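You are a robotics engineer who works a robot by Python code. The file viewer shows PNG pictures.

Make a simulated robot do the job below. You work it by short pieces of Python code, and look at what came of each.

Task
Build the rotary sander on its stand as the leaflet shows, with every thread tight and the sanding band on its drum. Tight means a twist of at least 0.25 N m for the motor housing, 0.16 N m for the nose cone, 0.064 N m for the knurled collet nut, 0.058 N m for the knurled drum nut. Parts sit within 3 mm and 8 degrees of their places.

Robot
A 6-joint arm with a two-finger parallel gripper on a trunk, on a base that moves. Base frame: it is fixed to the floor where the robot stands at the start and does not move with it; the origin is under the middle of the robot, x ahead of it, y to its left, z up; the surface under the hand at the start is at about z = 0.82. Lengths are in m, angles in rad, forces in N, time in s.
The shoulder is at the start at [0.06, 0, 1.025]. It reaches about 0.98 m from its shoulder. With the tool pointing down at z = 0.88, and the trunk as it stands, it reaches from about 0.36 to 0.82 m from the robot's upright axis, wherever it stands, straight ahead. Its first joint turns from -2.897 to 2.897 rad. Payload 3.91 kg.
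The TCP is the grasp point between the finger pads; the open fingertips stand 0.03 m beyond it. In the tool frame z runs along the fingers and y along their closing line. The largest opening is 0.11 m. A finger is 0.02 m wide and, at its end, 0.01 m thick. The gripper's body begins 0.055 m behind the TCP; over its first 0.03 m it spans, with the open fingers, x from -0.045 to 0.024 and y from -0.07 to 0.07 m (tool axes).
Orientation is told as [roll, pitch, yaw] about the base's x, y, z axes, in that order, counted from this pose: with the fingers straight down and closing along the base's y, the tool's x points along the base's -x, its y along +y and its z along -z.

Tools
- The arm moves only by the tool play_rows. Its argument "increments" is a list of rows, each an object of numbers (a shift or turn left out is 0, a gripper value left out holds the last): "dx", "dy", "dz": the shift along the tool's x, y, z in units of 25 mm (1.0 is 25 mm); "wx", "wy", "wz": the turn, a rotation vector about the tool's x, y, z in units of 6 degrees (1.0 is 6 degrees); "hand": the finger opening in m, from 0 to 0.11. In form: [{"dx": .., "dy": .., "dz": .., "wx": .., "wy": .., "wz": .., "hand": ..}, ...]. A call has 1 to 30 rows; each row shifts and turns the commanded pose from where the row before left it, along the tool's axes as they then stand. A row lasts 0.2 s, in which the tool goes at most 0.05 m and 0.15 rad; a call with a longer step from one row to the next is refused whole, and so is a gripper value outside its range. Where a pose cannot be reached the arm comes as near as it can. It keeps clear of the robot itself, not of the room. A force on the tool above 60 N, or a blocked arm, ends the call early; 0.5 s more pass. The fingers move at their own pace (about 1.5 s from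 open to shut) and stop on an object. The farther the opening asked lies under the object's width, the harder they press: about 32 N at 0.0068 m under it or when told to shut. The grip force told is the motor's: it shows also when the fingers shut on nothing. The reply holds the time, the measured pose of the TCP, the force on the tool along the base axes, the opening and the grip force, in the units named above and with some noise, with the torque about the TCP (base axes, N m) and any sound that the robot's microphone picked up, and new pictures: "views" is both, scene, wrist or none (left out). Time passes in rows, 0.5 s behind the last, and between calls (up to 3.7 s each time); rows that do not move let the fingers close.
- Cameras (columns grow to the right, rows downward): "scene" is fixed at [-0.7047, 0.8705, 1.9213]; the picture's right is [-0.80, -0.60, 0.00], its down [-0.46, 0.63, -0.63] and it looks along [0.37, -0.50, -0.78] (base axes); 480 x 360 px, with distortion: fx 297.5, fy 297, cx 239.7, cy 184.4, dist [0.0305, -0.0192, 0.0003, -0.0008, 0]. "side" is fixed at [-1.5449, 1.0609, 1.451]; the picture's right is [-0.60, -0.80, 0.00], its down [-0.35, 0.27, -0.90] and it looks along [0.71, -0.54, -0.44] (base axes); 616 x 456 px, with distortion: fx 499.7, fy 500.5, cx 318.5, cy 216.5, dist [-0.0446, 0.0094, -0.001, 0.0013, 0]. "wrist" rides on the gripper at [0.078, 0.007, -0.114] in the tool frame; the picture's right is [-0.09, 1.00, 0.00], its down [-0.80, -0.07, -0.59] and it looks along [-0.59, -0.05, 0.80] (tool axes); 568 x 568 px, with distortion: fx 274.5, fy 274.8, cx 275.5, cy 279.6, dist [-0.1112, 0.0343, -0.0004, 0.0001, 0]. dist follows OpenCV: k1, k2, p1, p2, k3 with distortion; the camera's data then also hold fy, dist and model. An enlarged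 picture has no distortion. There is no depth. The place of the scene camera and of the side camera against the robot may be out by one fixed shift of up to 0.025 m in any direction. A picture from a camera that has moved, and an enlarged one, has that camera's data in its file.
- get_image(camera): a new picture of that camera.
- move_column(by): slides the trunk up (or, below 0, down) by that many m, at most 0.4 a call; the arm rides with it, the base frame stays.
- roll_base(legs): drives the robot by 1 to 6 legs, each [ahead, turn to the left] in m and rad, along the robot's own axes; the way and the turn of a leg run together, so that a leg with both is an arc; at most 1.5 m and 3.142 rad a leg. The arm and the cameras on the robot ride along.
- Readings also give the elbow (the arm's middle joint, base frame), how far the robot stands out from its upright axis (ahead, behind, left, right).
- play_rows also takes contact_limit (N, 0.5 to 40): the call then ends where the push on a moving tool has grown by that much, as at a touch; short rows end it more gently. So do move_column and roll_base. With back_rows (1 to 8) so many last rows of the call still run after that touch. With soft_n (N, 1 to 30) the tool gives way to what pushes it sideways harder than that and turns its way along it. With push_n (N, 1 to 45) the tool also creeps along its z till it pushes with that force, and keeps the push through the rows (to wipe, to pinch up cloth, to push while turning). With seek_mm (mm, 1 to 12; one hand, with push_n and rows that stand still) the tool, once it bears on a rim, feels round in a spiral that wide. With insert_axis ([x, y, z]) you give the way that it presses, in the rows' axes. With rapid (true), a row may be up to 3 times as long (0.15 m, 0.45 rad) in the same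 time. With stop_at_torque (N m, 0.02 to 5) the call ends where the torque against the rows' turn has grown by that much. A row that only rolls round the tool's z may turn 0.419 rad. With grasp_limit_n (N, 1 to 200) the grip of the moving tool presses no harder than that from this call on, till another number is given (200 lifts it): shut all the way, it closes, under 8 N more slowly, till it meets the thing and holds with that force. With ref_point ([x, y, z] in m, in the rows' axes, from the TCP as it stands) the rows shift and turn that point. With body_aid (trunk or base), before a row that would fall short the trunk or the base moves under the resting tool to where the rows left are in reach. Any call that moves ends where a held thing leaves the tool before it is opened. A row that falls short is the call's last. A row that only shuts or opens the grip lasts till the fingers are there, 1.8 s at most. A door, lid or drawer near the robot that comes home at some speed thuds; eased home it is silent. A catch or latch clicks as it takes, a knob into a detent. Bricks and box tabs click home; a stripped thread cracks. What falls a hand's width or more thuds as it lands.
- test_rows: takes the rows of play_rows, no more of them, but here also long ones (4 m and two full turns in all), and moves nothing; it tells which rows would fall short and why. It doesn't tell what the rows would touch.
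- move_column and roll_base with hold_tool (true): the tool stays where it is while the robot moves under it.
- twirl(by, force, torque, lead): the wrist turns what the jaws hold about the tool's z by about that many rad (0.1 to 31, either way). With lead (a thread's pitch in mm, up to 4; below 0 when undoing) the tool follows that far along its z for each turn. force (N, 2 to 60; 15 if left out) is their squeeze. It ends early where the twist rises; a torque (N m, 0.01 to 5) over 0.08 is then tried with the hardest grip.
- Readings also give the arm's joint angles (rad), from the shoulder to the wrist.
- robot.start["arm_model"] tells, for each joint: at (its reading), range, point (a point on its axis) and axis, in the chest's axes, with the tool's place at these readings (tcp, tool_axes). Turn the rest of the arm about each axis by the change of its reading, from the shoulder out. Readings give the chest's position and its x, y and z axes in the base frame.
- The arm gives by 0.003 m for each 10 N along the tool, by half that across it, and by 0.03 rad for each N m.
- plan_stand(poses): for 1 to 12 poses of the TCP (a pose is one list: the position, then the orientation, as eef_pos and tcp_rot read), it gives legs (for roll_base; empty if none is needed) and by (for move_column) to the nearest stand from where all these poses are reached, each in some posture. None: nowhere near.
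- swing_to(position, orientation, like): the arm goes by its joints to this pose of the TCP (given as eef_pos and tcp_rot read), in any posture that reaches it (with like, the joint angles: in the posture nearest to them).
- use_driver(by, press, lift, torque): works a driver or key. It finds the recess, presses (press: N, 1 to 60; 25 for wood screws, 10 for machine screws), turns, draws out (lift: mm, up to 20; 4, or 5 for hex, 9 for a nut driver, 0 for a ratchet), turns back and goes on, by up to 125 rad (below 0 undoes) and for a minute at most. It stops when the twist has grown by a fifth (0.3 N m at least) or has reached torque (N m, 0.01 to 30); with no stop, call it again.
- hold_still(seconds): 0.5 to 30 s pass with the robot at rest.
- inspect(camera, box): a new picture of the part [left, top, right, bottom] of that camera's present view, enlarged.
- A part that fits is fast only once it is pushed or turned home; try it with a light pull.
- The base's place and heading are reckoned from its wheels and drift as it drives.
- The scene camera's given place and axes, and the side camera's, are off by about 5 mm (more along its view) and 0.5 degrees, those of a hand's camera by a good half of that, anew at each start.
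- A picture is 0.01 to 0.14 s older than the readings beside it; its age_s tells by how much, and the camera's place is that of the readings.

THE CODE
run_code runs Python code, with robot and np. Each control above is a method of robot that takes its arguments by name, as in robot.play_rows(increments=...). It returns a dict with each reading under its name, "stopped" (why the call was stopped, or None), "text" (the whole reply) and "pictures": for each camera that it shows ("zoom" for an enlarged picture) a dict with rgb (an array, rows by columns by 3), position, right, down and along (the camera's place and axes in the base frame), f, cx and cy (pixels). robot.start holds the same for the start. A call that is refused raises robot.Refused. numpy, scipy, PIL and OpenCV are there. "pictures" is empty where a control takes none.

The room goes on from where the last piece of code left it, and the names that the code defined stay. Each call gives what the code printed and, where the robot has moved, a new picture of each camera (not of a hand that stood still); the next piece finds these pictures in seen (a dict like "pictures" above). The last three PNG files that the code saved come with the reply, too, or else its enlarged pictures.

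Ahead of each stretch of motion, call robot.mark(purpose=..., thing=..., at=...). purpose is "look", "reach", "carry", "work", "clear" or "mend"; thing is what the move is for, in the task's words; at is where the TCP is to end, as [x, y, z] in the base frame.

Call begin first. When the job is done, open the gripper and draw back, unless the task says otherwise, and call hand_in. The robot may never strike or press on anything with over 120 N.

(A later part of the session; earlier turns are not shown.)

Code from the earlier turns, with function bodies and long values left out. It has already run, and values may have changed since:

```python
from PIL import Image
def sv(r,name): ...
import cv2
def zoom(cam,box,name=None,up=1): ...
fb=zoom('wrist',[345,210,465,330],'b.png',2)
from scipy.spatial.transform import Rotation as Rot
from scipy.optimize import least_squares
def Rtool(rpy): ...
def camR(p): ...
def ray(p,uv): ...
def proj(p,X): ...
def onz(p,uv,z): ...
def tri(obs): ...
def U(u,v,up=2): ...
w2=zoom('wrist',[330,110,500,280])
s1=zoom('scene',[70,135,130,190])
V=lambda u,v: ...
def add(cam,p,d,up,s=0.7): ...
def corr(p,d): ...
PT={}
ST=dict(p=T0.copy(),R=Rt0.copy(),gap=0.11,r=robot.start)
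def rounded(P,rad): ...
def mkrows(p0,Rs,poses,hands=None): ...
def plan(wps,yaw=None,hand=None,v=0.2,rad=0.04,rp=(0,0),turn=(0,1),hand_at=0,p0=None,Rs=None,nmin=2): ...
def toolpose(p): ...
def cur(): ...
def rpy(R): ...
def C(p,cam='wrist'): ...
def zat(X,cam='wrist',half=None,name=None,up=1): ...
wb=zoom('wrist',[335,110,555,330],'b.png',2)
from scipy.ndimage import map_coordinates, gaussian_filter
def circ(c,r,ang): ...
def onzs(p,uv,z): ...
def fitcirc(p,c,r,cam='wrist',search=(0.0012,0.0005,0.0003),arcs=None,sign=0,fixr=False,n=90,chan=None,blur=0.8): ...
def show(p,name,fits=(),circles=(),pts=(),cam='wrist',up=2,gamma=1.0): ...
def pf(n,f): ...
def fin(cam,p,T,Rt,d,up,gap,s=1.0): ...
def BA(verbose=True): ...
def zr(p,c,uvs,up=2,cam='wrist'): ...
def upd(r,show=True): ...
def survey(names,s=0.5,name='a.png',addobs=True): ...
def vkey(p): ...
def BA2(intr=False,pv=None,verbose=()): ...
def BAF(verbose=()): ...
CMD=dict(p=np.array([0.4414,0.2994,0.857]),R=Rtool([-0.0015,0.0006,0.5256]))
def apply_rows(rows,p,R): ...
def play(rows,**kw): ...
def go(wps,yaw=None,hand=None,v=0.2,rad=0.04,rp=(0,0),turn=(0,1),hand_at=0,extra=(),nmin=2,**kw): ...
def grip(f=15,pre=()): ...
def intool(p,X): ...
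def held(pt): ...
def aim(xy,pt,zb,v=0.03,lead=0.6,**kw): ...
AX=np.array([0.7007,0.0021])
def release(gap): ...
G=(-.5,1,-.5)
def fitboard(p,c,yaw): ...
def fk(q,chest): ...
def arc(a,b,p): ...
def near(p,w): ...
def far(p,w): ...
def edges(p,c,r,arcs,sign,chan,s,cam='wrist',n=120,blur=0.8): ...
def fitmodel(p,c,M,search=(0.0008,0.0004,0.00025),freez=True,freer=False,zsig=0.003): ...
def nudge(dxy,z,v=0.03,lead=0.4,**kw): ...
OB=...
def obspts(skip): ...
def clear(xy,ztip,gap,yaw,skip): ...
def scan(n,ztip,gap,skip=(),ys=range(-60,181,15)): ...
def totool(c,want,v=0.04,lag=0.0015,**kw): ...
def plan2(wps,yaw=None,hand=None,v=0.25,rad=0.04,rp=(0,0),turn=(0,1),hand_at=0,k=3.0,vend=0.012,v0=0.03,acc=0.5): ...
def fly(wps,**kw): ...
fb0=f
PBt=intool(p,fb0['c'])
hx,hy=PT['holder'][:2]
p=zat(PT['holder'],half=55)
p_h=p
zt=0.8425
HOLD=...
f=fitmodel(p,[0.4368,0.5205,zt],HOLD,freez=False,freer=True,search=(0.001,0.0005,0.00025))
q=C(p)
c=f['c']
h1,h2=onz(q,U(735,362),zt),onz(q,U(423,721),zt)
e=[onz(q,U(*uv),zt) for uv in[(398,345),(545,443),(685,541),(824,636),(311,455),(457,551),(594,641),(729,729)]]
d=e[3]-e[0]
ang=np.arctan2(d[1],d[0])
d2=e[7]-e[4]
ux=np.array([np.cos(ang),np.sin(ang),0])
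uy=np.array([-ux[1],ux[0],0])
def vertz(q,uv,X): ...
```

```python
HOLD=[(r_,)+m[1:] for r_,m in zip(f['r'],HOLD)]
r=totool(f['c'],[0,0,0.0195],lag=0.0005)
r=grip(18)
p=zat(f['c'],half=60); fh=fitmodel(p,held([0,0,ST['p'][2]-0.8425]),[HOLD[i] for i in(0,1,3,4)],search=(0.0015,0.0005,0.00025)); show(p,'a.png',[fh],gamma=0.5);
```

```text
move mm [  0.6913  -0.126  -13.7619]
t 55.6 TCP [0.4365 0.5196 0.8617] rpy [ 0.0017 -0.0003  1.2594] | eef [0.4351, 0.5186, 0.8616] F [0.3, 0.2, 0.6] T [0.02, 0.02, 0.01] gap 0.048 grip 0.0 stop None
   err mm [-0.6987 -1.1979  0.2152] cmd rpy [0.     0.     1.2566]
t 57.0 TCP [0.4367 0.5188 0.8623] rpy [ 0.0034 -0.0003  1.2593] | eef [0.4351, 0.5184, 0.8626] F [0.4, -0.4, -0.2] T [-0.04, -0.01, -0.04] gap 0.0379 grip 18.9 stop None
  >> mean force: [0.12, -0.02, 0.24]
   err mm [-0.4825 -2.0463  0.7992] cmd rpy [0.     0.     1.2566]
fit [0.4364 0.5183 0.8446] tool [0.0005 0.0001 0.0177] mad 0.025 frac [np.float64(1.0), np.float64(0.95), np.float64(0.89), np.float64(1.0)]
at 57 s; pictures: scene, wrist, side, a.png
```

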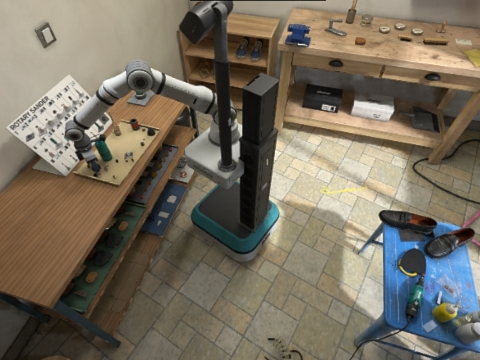

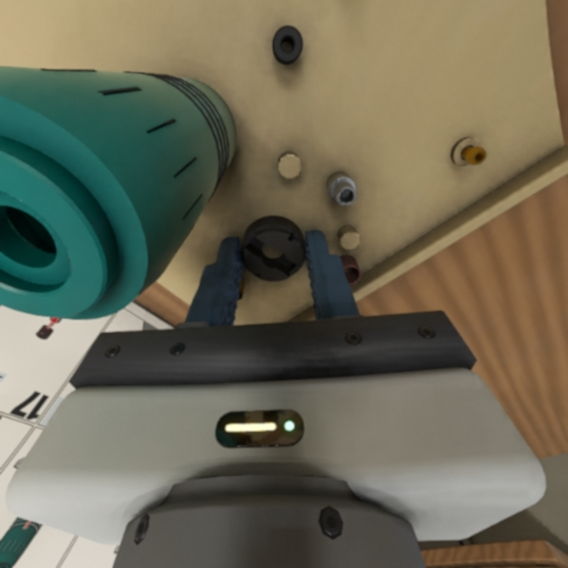

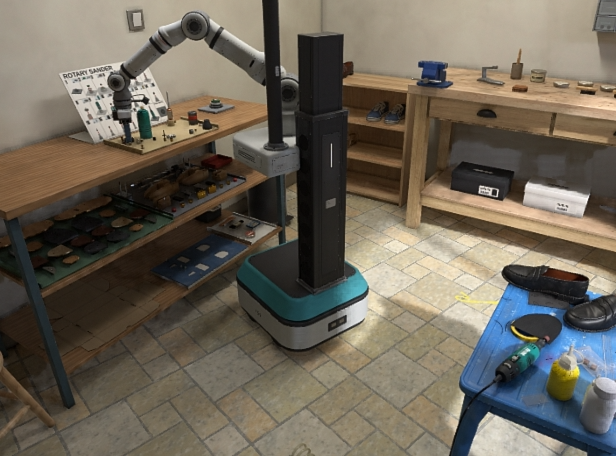

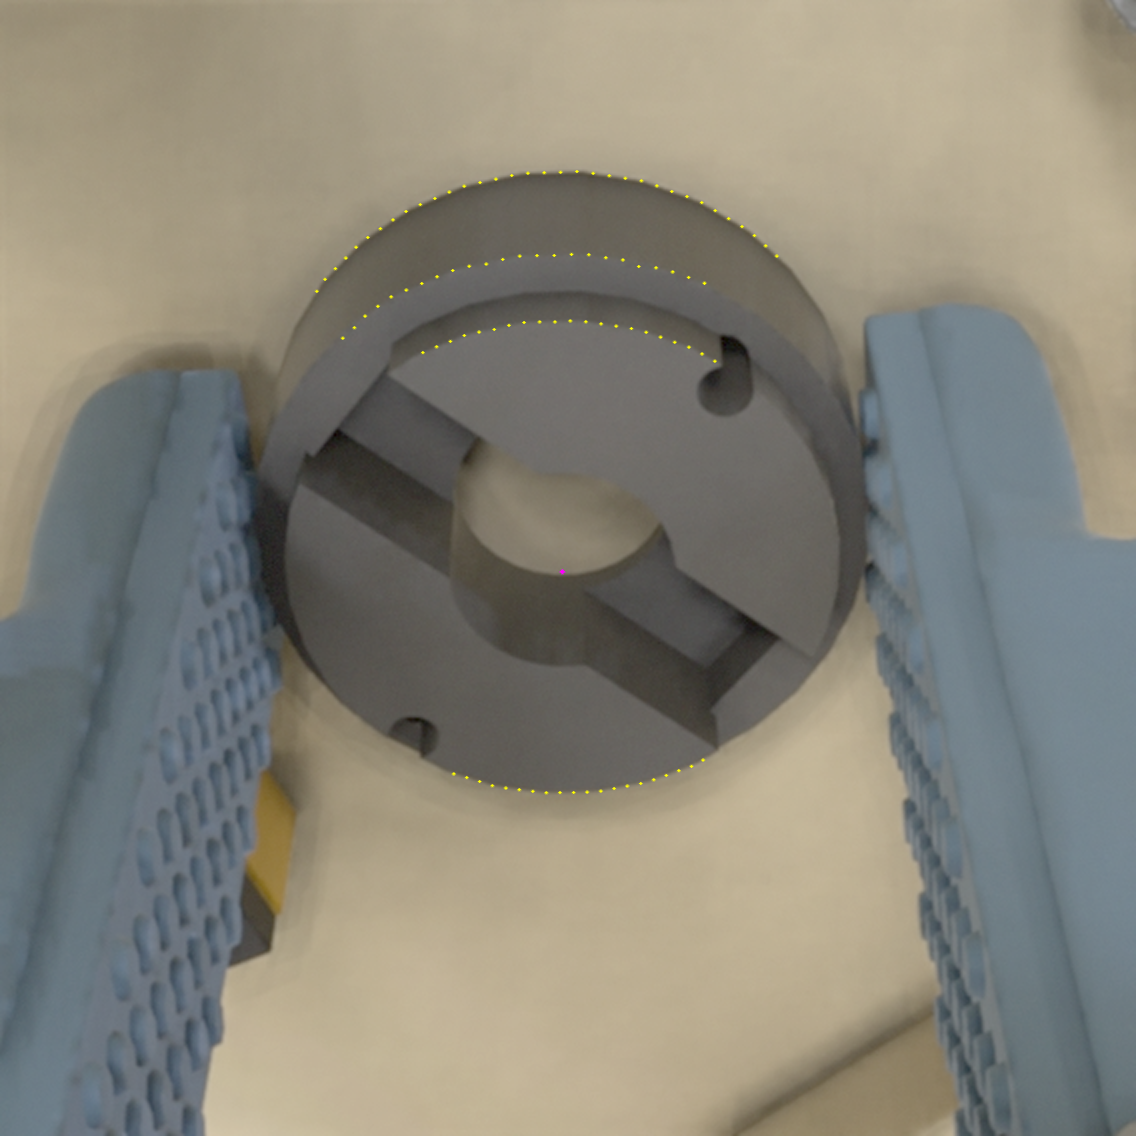

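```python
HOLD=[(m[0]*1.009,m[1]*1.009)+m[2:] for m in HOLD]
fh=fitmodel(p,held([0,0,0.019]),[HOLD[i] for i in(0,1,3,4)],search=(0.001,0.0005,0.00025)); PHt=intool(p,fh['c'])
q=C(p); h1,h2=onz(q,U(726,391),fh['c'][2]),onz(q,U(413,738),fh['c'][2]); a1=np.degrees(np.arctan2(*(h2-h1)[1::-1])); print(np.linalg.norm(h1-h2),a1)
e=[onz(q,U(*uv),fh['c'][2]) for uv in[(389,375),(812,657),(302,482),(717,748)]]; a2=np.degrees(np.arctan2(*(e[1]-e[0])[1::-1]))-90; a3=np.degrees(np.arctan2(*(e[3]-e[2])[1::-1]))-90; print(a2,a3)
yaw=CMD_y=rpy(CMD['R'])[2]+np.radians(20.35-np.mean([a1,a2,a3])); print(np.degrees(yaw))
robot.mark(purpose='carry',thing='brush holder',at=[*AX,0.903])
r=fly([[CMD['p'][0],CMD['p'][1],1.02],[0.57,0.25,1.035],[0.7001,0.0022,0.98],[0.7001,0.0022,0.916]],yaw=yaw,turn=(0.2,0.85))
p=zat([*AX,0.875],half=60); show(p,'a.png',gamma=0.55); zat([*AX,0.87],'side',half=20,name='b.png',up=2)
REF0=zat([*AX,0.834],half=135); show(REF0,'c.png');
```

```text
fit [0.4367 0.519  0.8434] tool [-0.0002 -0.      0.0189] mad 0.025 frac [np.float64(1.0), np.float64(0.95), np.float64(0.89), np.float64(1.0)] 
0.03165428468388547 29.279940512997634
29.280798678872003 29.154783455720136
63.11149245080341
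21 rows
t 61.6 TCP [0.7015 0.0011 0.9173] rpy [0.0049 0.0019 1.1048] | eef [0.6997, -0.0, 0.9162] F [-0.1, -0.9, -0.1] T [-0.01, -0.02, 0.01] gap 0.0379 grip 18.7 stop None
   err mm [ 1.3962 -1.1467  1.322 ] cmd rpy [0.     0.     1.1015]
at 62 s; pictures: scene, wrist, side, a.png, b.png, c.png
```

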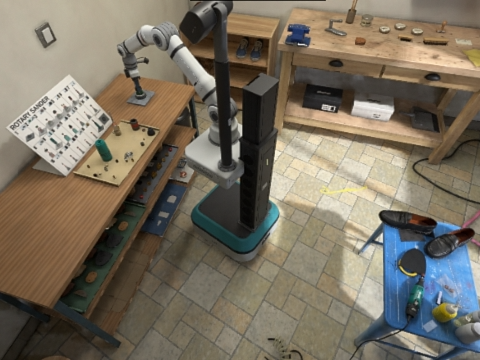

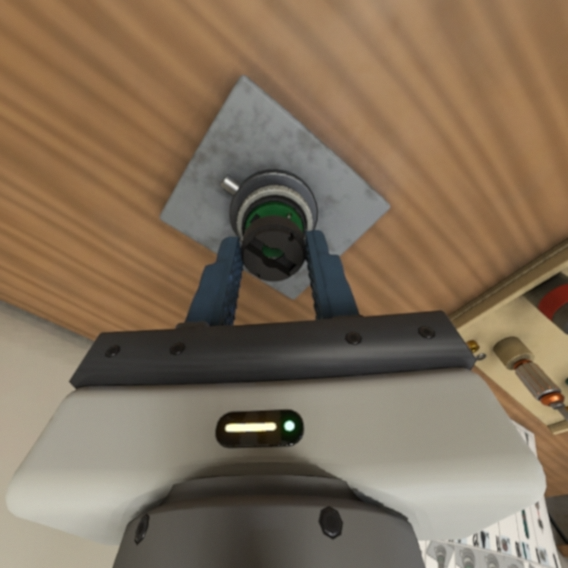

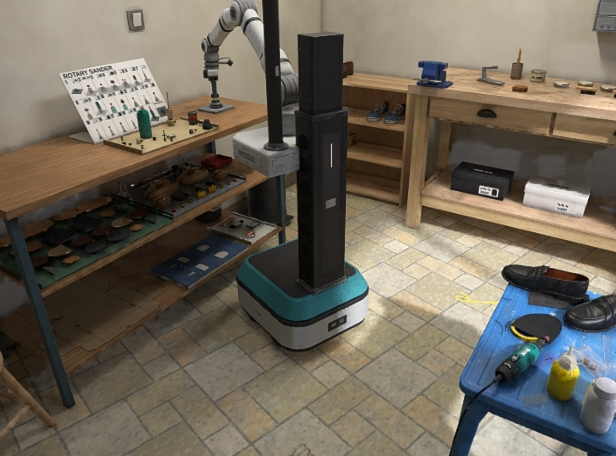

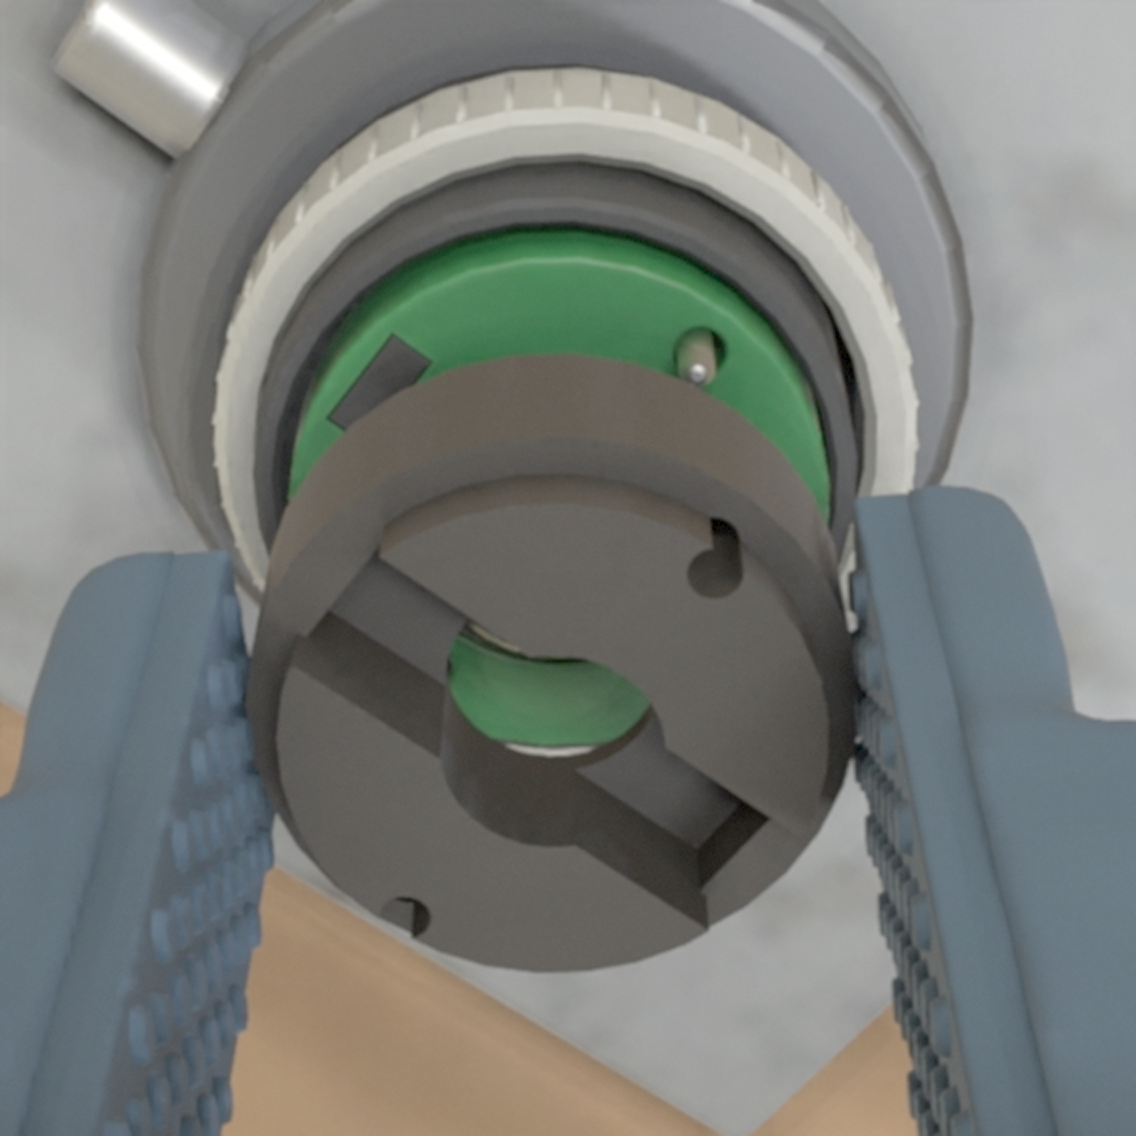

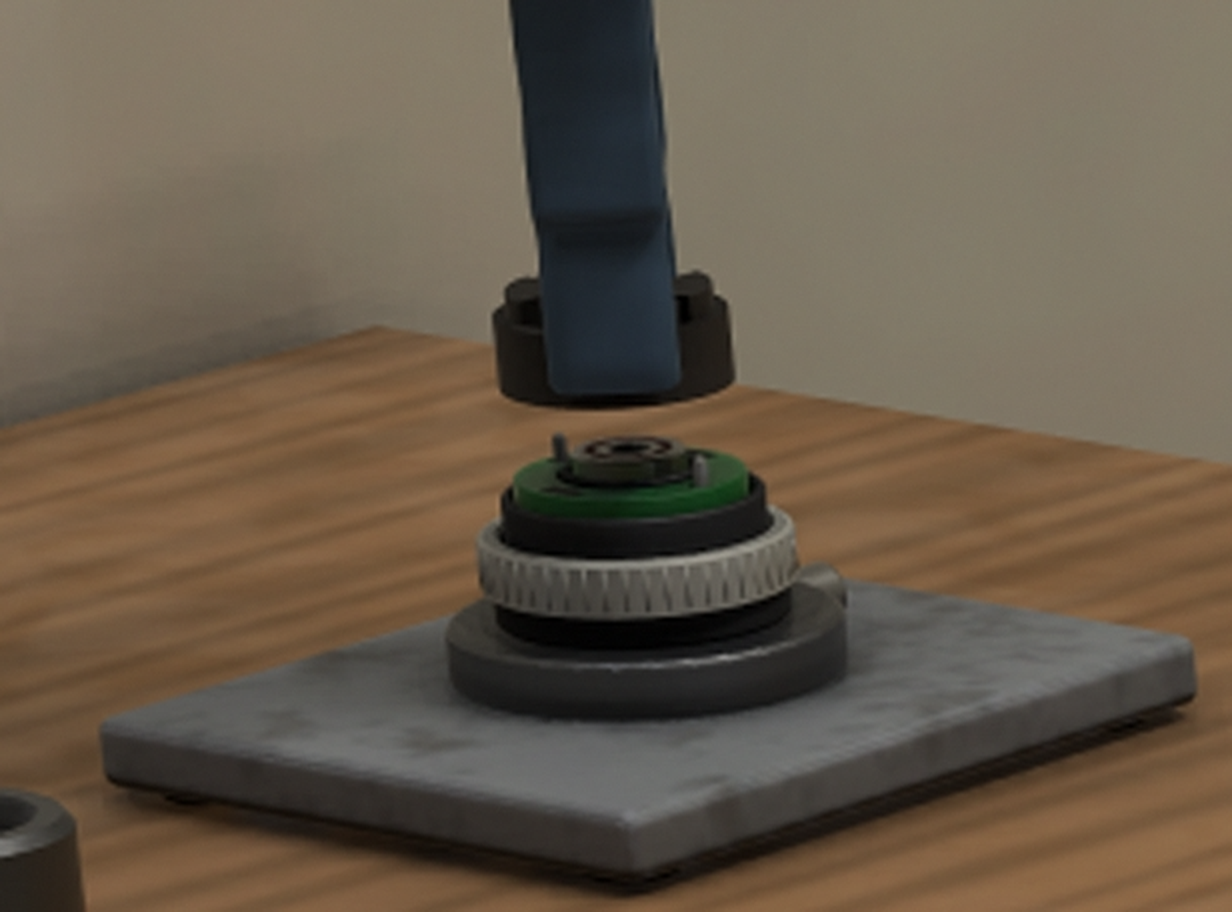

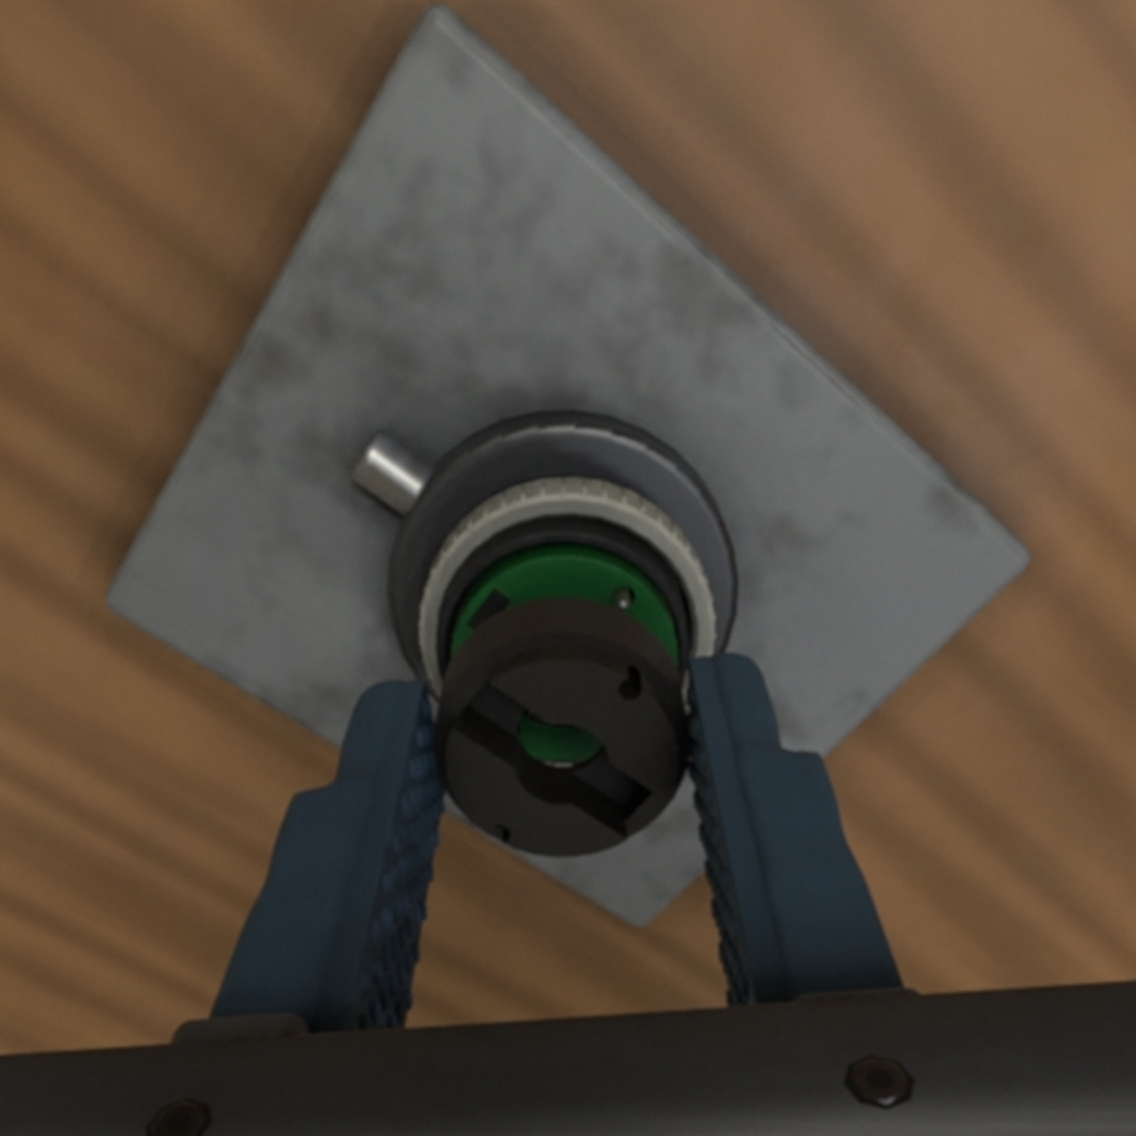

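```python
import glob, json
fs_=sorted(glob.glob('pics/*wrist*')); print(fs_)
im=Image.open(fs_[-1]); print(im.info)
q=C(REF0)
cs_=[onz(q,U(*uv),0.834) for uv in[(438,8),(1031,560),(641,928),(106,604)]]
print(cs_,[np.linalg.norm(cs_[i]-cs_[i-1]) for i in range(4)],np.mean(cs_,0),np.degrees(np.arctan2(*(cs_[2]-cs_[1])[1::-1])))
```

```text
['pics/000_wrist.json', 'pics/000_wrist.png', 'pics/001_wrist.json', 'pics/001_wrist.png', 'pics/014_wrist.json', 'pics/014_wrist.png', 'pics/015_wrist.json', 'pics/015_wrist.png', 'pics/016_wrist.json', 'pics/016_wrist.png', 'pics/017_wrist.json', 'pics/017_wrist.png', 'pics/032_wrist.json', 'pics/032_wrist.png', 'pics/033_wrist.json', 'pics/033_wrist.png', 'pics/035_wrist.json', 'pics/035_wrist.png', 'pics/037_wrist.json', 'pics/037_wrist.png', 'pics/039_wrist.json', 'pics/039_wrist.png', 'pics/041_wrist.json', 'pics/041_wrist.png', 'pics/042_wrist.json', 'pics/042_wrist.png', 'pics/043_wrist.json', 'pics/043_wrist.png', 'pics/051_wrist.json', 'pics/051_wrist.png', 'pics/053_wrist.json', 'pics/053_wrist.png', 'pics/055_wrist.json', 'pics/055_wrist.png', 'pics/058_wrist.json', 'pics/058_wrist.png', 'pics/068_wrist.json', 'pics/068_wrist.png', 'pics/070_wrist.json', 'pics/070_wrist.png', 'pics/072_wrist.json', 'pics/072_wrist.png', 'pics/075_wrist.json', 'pics/075_wrist.png', 'pics/078_wrist.json', 'pics/078_wrist.png', 'pics/081_wrist.json', 'pics/081_wrist.png', 'pics/083_wrist.json', 'pics/083_wrist.png', 'pics/085_wrist.json', 'pics/085_wrist.png', 'pics/088_wrist.json', 'pics/088_wrist.png', 'pics/090_wrist.json', 'pics/090_wrist.png', 'pics/093_wrist.json', 'pics/093_wrist.png', 'pics/100_wrist.json', 'pics/100_wrist.png', 'pics/103_wrist.json', 'pics/103_wrist.png', 'pics/105_wrist.json', 'pics/105_wrist.png', 'pics/107_wrist.json',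 'pics/107_wrist.png', 'pics/111_wrist.json', 'pics/111_wrist.png', 'pics/114_wrist.json', 'pics/114_wrist.png', 'pics/116_wrist.json', 'pics/116_wrist.png', 'pics/119_wrist.json', 'pics/119_wrist.png', 'pics/121_wrist.json', 'pics/121_wrist.png', 'pics/123_wrist.json', 'pics/123_wrist.png', 'pics/126_wrist.json', 'pics/126_wrist.png', 'pics/128_wrist.json', 'pics/128_wrist.png', 'pics/130_wrist.json', 'pics/130_wrist.png', 'pics/133_wrist.json', 'pics/133_wrist.png', 'pics/135_wrist.json', 'pics/135_wrist.png', 'pics/137_wrist.json', 'pics/137_wrist.png', 'pics/139_wrist.json', 'pics/139_wrist.png', 'pics/144_wrist.json', 'pics/144_wrist.png', 'pics/146_wrist.json', 'pics/146_wrist.png', 'pics/148_wrist.json', 'pics/148_wrist.png', 'pics/151_wrist.json', 'pics/151_wrist.png', 'pics/154_wrist.json', 'pics/154_wrist.png', 'pics/156_wrist.json', 'pics/156_wrist.png', 'pics/159_wrist.json', 'pics/159_wrist.png', 'pics/161_wrist.json', 'pics/161_wrist.png', 'pics/163_wrist.json', 'pics/163_wrist.png', 'pics/165_wrist.json', 'pics/165_wrist.png', 'pics/167_wrist.json', 'pics/167_wrist.png', 'pics/169_wrist.json', 'pics/169_wrist.png', 'pics/171_wrist.json', 'pics/171_wrist.png', 'pics/173_wrist.json', 'pics/173_wrist.png', 'pics/177_wrist.json', 'pics/177_wrist.png']
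{}
[array([ 0.6693, -0.084 ,  0.834 ]), array([0.6218, 0.044 , 0.834 ]), array([0.7315, 0.0851, 0.834 ]), array([ 0.7791, -0.0437,  0.834 ])] [np.float64(0.11693300788482221), np.float64(0.13651359050750442), np.float64(0.1171208951636592), np.float64(0.13731040728639335)] [0.7004 0.0003 0.834 ] 20.523372974818113
at 62 s; pictures: none, as the robot has not moved
```

```python
def loadpic(fn):
    j=json.load(open(fn[:-4]+'.json')); p={k:(np.array(v) if isinstance(v,list) else v) for k,v in j.items()}; p['rgb']=np.array(Image.open(fn).convert('RGB')); return p
print(json.load(open('pics/177_wrist.json')))
VIEWS={}
for fn in sorted(glob.glob('pics/*_wrist.png')):
    p_=loadpic(fn)
    if np.linalg.norm(toolpose(p_)[0][:2]-AX)<0.02: VIEWS.setdefault(vkey(p_),p_)
print(len(VIEWS))
PL=np.array([0.7004,0.0015,np.radians(20.5),0.0585,0.0684,0.834,0.009,0.0015])
def rays(q,uv):
    if q.get('dist') is not None:
        K=np.array([[q['f'],0,q['cx']],[0,q['fy'],q['cy']],[0,0,1]]); n=cv2.undistortPointsIter(uv.reshape(-1,1,2).astype(float),K,q['dist'],None,None,(3,50,1e-10)).reshape(-1,2)
    else: n=(uv-[q['cx'],q['cy']])/q['f']
    return np.c_[n,np.ones(len(n))]
def side_axes(PL):
    u=np.array([np.cos(PL[2]),np.sin(PL[2]),0]); w=np.array([-u[1],u[0],0]); return [(u,w,PL[3],PL[4]),(w,-u,PL[4],PL[3]),(-u,-w,PL[3],PL[4]),(-w,u,PL[4],PL[3])]
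def plate_edges(p,q,PL,sp=5.0):
    im=np.stack([gaussian_filter(p['rgb'][...,k].astype(float),0.6) for k in range(3)],-1); H,W=im.shape[:2]; out=[]
    for j,(n,t,a,b) in enumerate(side_axes(PL)):
        c=np.array([PL[0],PL[1],PL[5]-PL[7]*0.6]); 
        if (q['position']-c)@n>a: c[2]=PL[5]-PL[6]+PL[7]*0.6
        s=np.arange(-b+0.006,b-0.006,0.0012); X=c+n*(a-0.0002)+s[:,None]*t; uv=proj(q,X); tn=proj(q,X+t*1e-4)-uv; nn=np.c_[tn[:,1],-tn[:,0]]; nn/=np.linalg.norm(nn,axis=1)[:,None]
        nn*=np.sign(((proj(q,X+n*1e-4)-uv)*nn).sum(1))[:,None]
        d=np.linspace(-sp-3,sp+3,int((2*sp+6)*5)+1); P=uv[:,None]+d[None,:,None]*nn[:,None]
        v=np.stack([map_coordinates(im[...,k],[P[...,1],P[...,0]],order=3,mode='nearest') for k in range(3)],-1); ch=(v[...,0]-v[...,2])/(v.sum(-1)+1); g=np.gradient(ch,axis=1)
        i=g[:,15:-15].argmax(1)+15; k=np.arange(len(s)); A,B,Cc=g[k,i-1],g[k,i],g[k,i+1]; off=np.clip(0.5*(A-Cc)/np.where(abs(A-2*B+Cc)<1e-12,-1,A-2*B+Cc),-1,1)
        ins,outs=ch[k,i-14],ch[k,i+14]; br=v[k,i-14].mean(-1)
        ok=(abs(ins)<0.045)&(outs>0.11)&(br>45)&(uv.min(1)>10)&(uv[:,0]<W-10)&(uv[:,1]<H-10)&(B>=A)&(B>=Cc)
        E=uv+(d[i]+off*(d[1]-d[0]))[:,None]*nn; out.append(rays(p,E[ok]) if ok.any() else np.zeros((0,3)))
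    return out
def vpose(p,v):
    q=C(p); T=toolpose(p)[0]; dR=Rot.from_rotvec(v[3:]).as_matrix(); q['position']=T+v[:3]+dR@(q['position']-T)
    for a in('right','down','along'): q[a]=dR@q[a]
    return q
def plate_res(q,E,PL):
    R=camR(q); out=[]
    for (n,t,a,b),e in zip(side_axes(PL),E):
        D=e@R.T; dn,dz=D@n,D[:,2]; L=np.hypot(dn,dz); o_n=(q['position'][:2]-PL[:2])@n[:2]; o_z=q['position'][2]
        ds=[((o_n-(a-PL[7]))*(-dz)+(o_z-zc)*dn)/L-PL[7] for zc in(PL[5]-PL[7],PL[5]-PL[6]+PL[7])]
        out.append(np.minimum(*ds)/np.linalg.norm(D,axis=1)/(o_z-PL[5])*abs(dz)*np.linalg.norm(D,axis=1)/np.maximum(L,1e-9)*1.0)
    return np.concatenate(out)   # about radians
def plateBA():
    global PL
    ps_=list(VIEWS.values()); VV=np.zeros((len(ps_),6))
    for it,sp in enumerate((5,2.5)):
        EE=[plate_edges(p_,vpose(p_,v),PL,sp*p_['f']/274.5) for p_,v in zip(ps_,VV)]
        def f(x):
            V_=x[8:].reshape(-1,6)
            return np.concatenate([plate_res(vpose(p_,v),E,x[:8])/0.001 for p_,v,E in zip(ps_,V_,EE)]+[(V_/np.repeat([0.0007,0.002],3)).ravel(),[(x[6]-0.009)/0.002,(x[7]-0.0015)/0.001]])
        s=least_squares(f,np.r_[PL,VV.ravel()],loss='soft_l1',x_scale=1e-3); PL=s.x[:8]; VV=s.x[8:].reshape(-1,6)
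    print('plate',PL,'median res mrad',np.median(abs(s.fun)))
    for p_,v,E in zip(ps_,VV,EE): print(toolpose(p_)[0],round(np.degrees(rpy(toolpose(p_)[1])[2])),[len(e) for e in E],1000*v)
    return dict(zip(VIEWS,VV))
VCOR=plateBA()
```

```text
{'position': [0.6609, -0.0656, 1.0315], 'right': [-0.8504, 0.526, 0.0047], 'down': [0.4264, 0.6842, 0.5917], 'along': [0.308, 0.5052, -0.8061], 'f': 274.5, 'cx': 275.5, 'cy': 279.6, 'fy': 274.8, 'dist': [-0.1112, 0.0343, -0.0004, 0.0001, 0], 'model': 'radial', 'age_s': 0.03}
14
plate [ 0.7008  0.0014  0.3557  0.0601  0.0704  0.8302  0.0004 -0.0014] median res mrad 0.4329325467555003
[0.7021 0.0013 0.9161] -25 [56, 91, 108, 64] [ 0.3052  0.1623  0.5311 -2.7095 -0.5582 -0.4637]
[0.7001 0.0027 0.8968] -25 [82, 91, 108, 62] [-0.074  -0.5235  0.1633 -1.0857 -2.1411  1.3979]
[0.7009 0.0022 0.8796] -25 [73, 91, 108, 55] [-0.1588 -0.0215  0.1528 -0.6395 -4.362   0.196 ]
[0.7001 0.0011 0.8774] -25 [72, 91, 108, 53] [ 0.668   1.175   0.6424  0.7587 -3.2237  1.1045]
[0.7006 0.0002 0.9352] 114 [101, 39, 98, 91] [ 0.2876 -0.5144  0.4985  5.3565 -0.2897 -0.9392]
[0.7009 0.0021 0.9078] 113 [90, 55, 102, 91] [ 0.2773 -0.7828 -0.212  -0.9923 -0.4544  0.7609]
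[ 0.702 -0.001  0.906] 114 [88, 55, 97, 91] [-1.145  -0.564  -0.1141 -0.1471  0.1536 -0.6798]
[0.7027 0.0002 0.9066] 114 [88, 55, 100, 91] [-1.1268 -0.5907 -0.2948  2.7481 -0.2003  0.1483]
[0.701  0.0001 0.895 ] 114 [88, 54, 99, 91] [-0.2205  0.0953 -0.148   1.6496 -1.0386  0.0843]
[0.7011 0.0001 0.8946] 114 [80, 64, 85, 91] [-0.3702  0.0998 -0.1734  1.8689 -2.6014 -0.1649]
[0.7026 0.0015 0.9069] 0 [67, 91, 108, 75] [-0.5747  1.2251 -0.6426 -7.989   0.3143 -0.212 ]
[0.7004 0.0022 0.8996] 0 [66, 91, 108, 75] [ 0.3822  0.5668 -0.8614 -7.5025  1.091  -0.7534]
[0.6997 0.0024 0.8971] 0 [73, 91, 108, 68] [ 0.5904 -0.375   1.3011 -7.9371  2.5391 -0.0562]
[0.7015 0.0011 0.9173] 63 [74, 59, 108, 91] [ 0.3719  1.1447 -0.346  -1.4443  5.0479 -0.1458]
at 62 s; pictures: none, as the robot has not moved
```

```python
def zfix():
    """told height minus the blend of both readings"""
    return 0.5*(ST['p'][2]-(ST['r']['eef_pos'][2]-0.0004))
print('zfix',zfix())
dz=zfix()
f=fitmodel(p,[0.7008,0.0005,0.8637+dz],[(0.0201,0,[(105,255)],1,(1,0,1))],freez=False,search=(0.0012,0.0005,0.00025))
f2=fitmodel(p,f['c'],[(0.0201,0,[(105,255)],1,(1,0,1)),(0.0191,0.004,[(-12,12)],-1,G)],search=(0.0006,0.00025))
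fh=fitmodel(p,held(PHt),[HOLD[i] for i in(0,1,3,4)],search=(0.0006,0.00025),freez=False)
hb=held(intool(p,fh['c'])+[0,0,0.016]); print('bottom',hb,'offset',f['c']-hb,f2['c']-hb)
q=C(p); pin=onz(q,U(697,374),0.872+dz); hole=held(intool(p,onz(q,U(715,572),fh['c'][2]))+[0,0,0.016]); print('pin-hole',pin-hole)
show(p,'a.png',[f,f2,fh],gamma=0.55,up=1);
```

```text
zfix 0.0007609857928156938
fit [0.701  0.0005 0.8645] tool [ 0.0007 -0.      0.0529] mad 0.050 frac [np.float64(1.0)] 
fit [0.701  0.0006 0.8641] tool [ 0.0006 -0.      0.0532] mad 0.065 frac [np.float64(1.0), np.float64(0.89)] 
fit [0.7015 0.0013 0.8984] tool [-0.0002 -0.      0.0189] mad 0.034 frac [np.float64(1.0), np.float64(1.0), np.float64(0.22), np.float64(0.09)] 
bottom [0.7015 0.0013 0.8824] offset [-0.0005 -0.0008 -0.018 ] [-0.0005 -0.0007 -0.0183]
pin-hole [-0.0006 -0.001  -0.0097]
at 62 s; pictures: a.png
```

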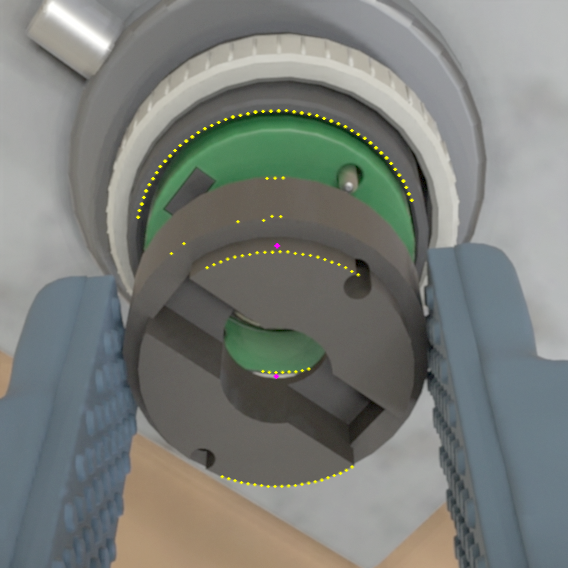

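```python
PB=PHt+[0,0,0.016]
RIM=[(0.0201,0,[(115,245)],1,(1,0,1))]
r=nudge([-0.0005,-0.0006],CMD['p'][2]-0.008,v=0.012)
p=zat([*AX,0.87],half=60); dz=zfix()
f=fitmodel(p,[0.701,0.001,0.8637+dz],RIM,freez=False,search=(0.0012,0.0005,0.00025)); print(dz,held(PB),f['c']-held(PB)); show(p,'a.png',[f],gamma=0.55,up=1); zat([*AX,0.87],'side',half=20,name='b.png',up=2);
```

```text
t 63.0 TCP [0.7007 0.0005 0.9093] rpy [0.0048 0.0027 1.1044] | eef [0.6989, 0.0006, 0.9102] F [0.0, -0.1, -0.1] T [0.0, 0.01, -0.01] gap 0.0379 grip 18.8 stop None
   err mm [ 1.0905 -1.0534  1.2577] cmd rpy [0.     0.     1.1015]
fit [0.7018 0.0002 0.8634] tool [-0.0004 -0.0014  0.0458] mad 0.055 frac [np.float64(1.0)] 
-0.0002711310564018077 [0.7006 0.0007 0.8743] [ 0.0012 -0.0005 -0.0109]
at 63 s; pictures: scene, wrist, side, a.png, b.png
```

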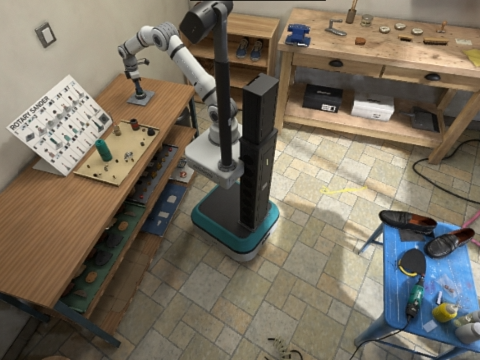

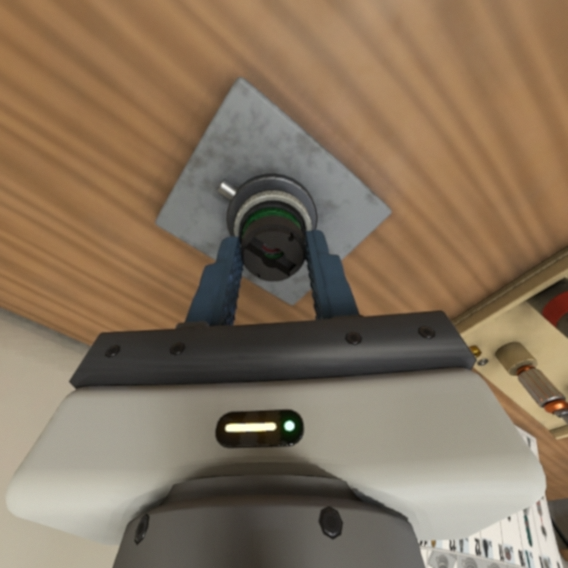

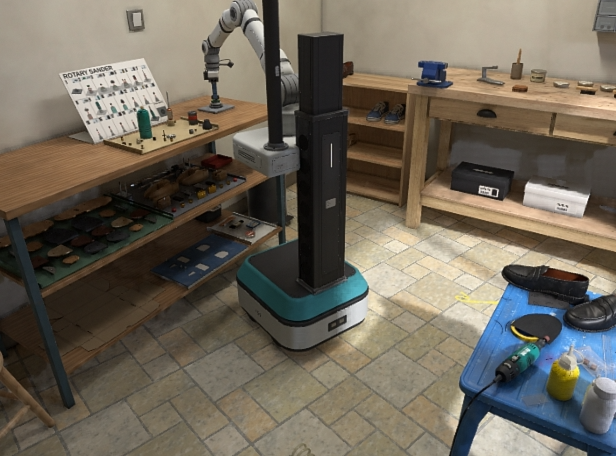

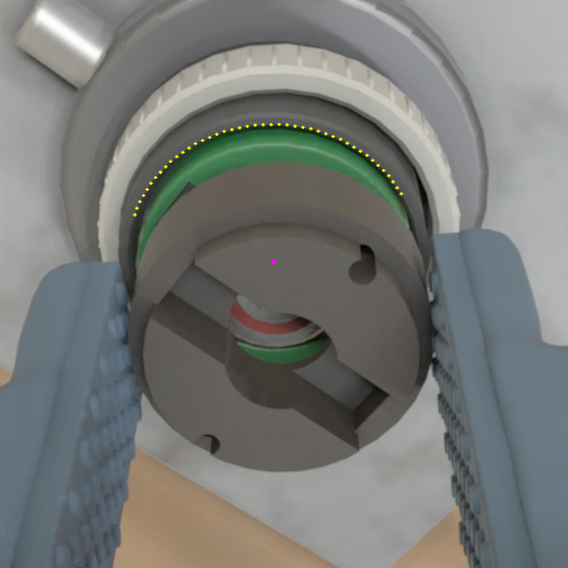

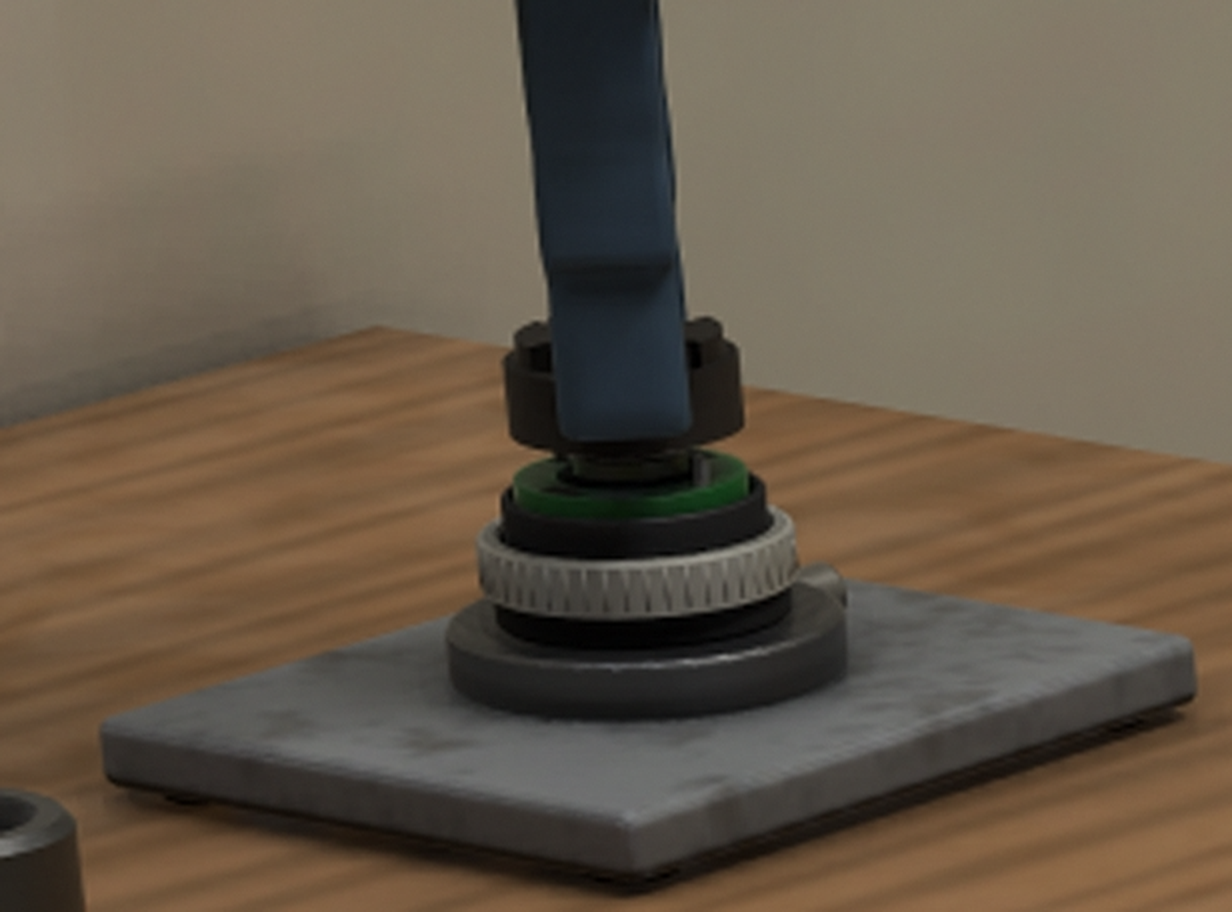

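```python
r=nudge([0.0006,-0.0004],CMD['p'][2]-0.011,v=0.010,lead=0.08,contact_limit=4)
p=zat([*AX,0.87],half=60); dz=zfix()
f=fitmodel(p,[0.701,0.001,0.8637+dz],RIM,freez=False,search=(0.0012,0.0005,0.00025)); print(dz,held(PB),f['c']-held(PB)); show(p,'a.png',[f],gamma=0.55,up=1); zat([*AX,0.87],'side',half=20,name='b.png',up=2);
```

```text
t 65.1 TCP [0.701  0.001  0.9007] rpy [ 0.0049 -0.0002  1.1045] | eef [0.7, -0.0007, 0.9026] F [0.1, 1.4, 0.8] T [0.04, 0.0, 0.05] gap 0.0379 grip 19.1 stop stopped in row 8: the force on the tool changed by as much as was asked; the commanded pose now lies on the row's line, as far along as the tool got
  >> stopped in row 8: the force on the tool changed by as much as was asked; the commanded pose now lies on the row's line, as far along as the tool got
   err mm [ 0.8213 -0.2483  0.    ] cmd rpy [0.     0.     1.1015]
fit [0.7004 0.0011 0.8629] tool [0.0001 0.0004 0.0377] mad 0.044 frac [np.float64(1.0)] 
-0.0007586721342499603 [0.701  0.0012 0.8658] [-0.0005 -0.0001 -0.0028]
at 65 s; pictures: scene, wrist, side, a.png, b.png
```

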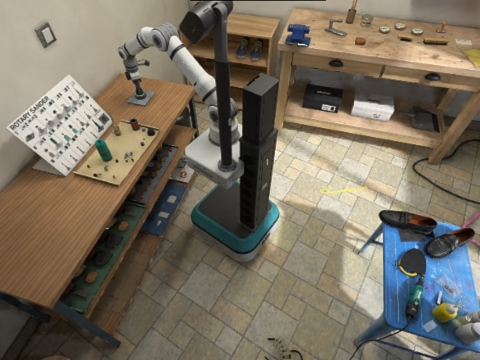

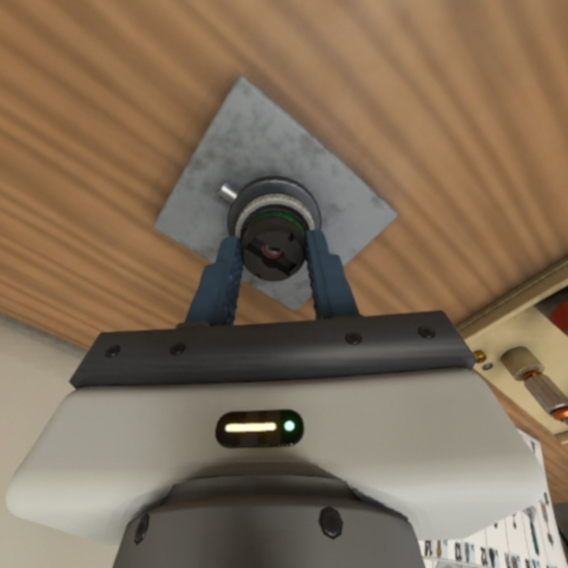

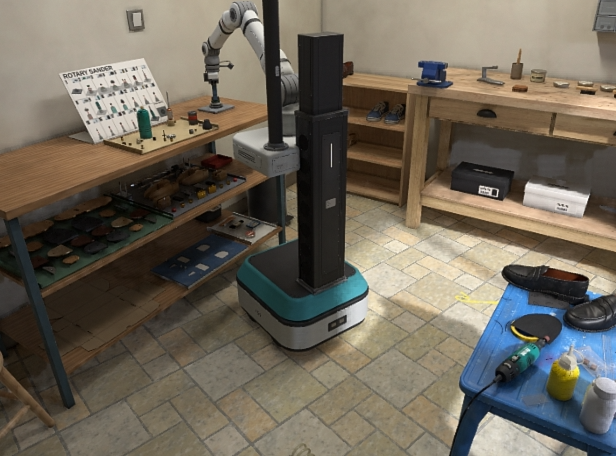

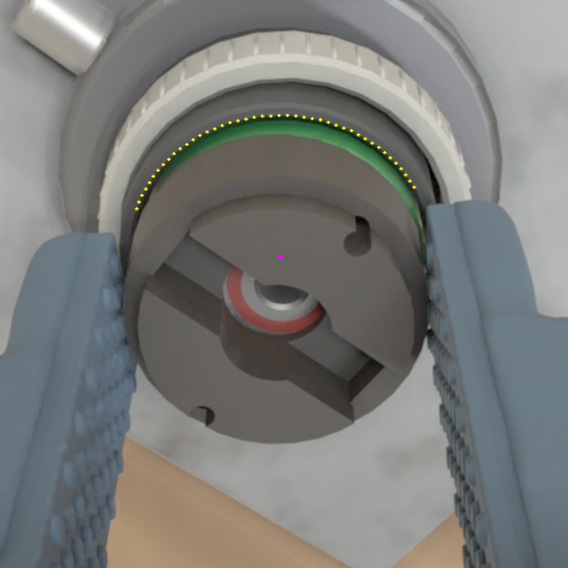

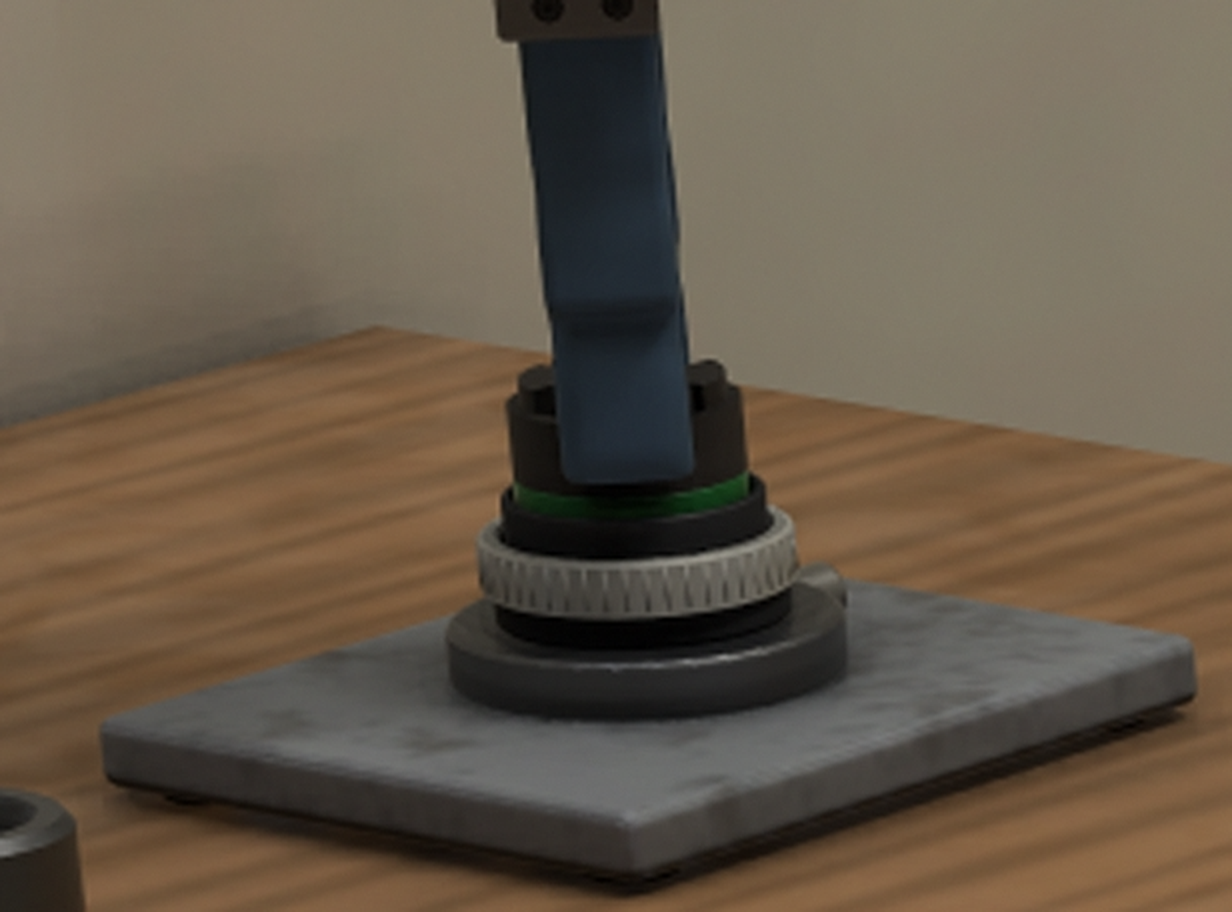

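```python
OB.pop('holder')
def crop(p,box,name,up=6,gamma=0.6):
    im=(255*(p['rgb']/255.)**gamma).astype(np.uint8)[box[1]:box[3],box[0]:box[2]]; im=cv2.resize(im,None,fx=up,fy=up,interpolation=cv2.INTER_CUBIC); Image.fromarray(im).save(name)
    return lambda u,v:((u+.5)/up-.5+box[0],(v+.5)/up-.5+box[1])
c1=crop(p_h,(50,350,190,500),'a.png'); c2=crop(wb,(245,30,345,110),'b.png',up=9); c3=crop(fb,(465,130,545,200),'c.png',up=10)
```

```text
at 65 s; pictures: a.png, b.png, c.png
```

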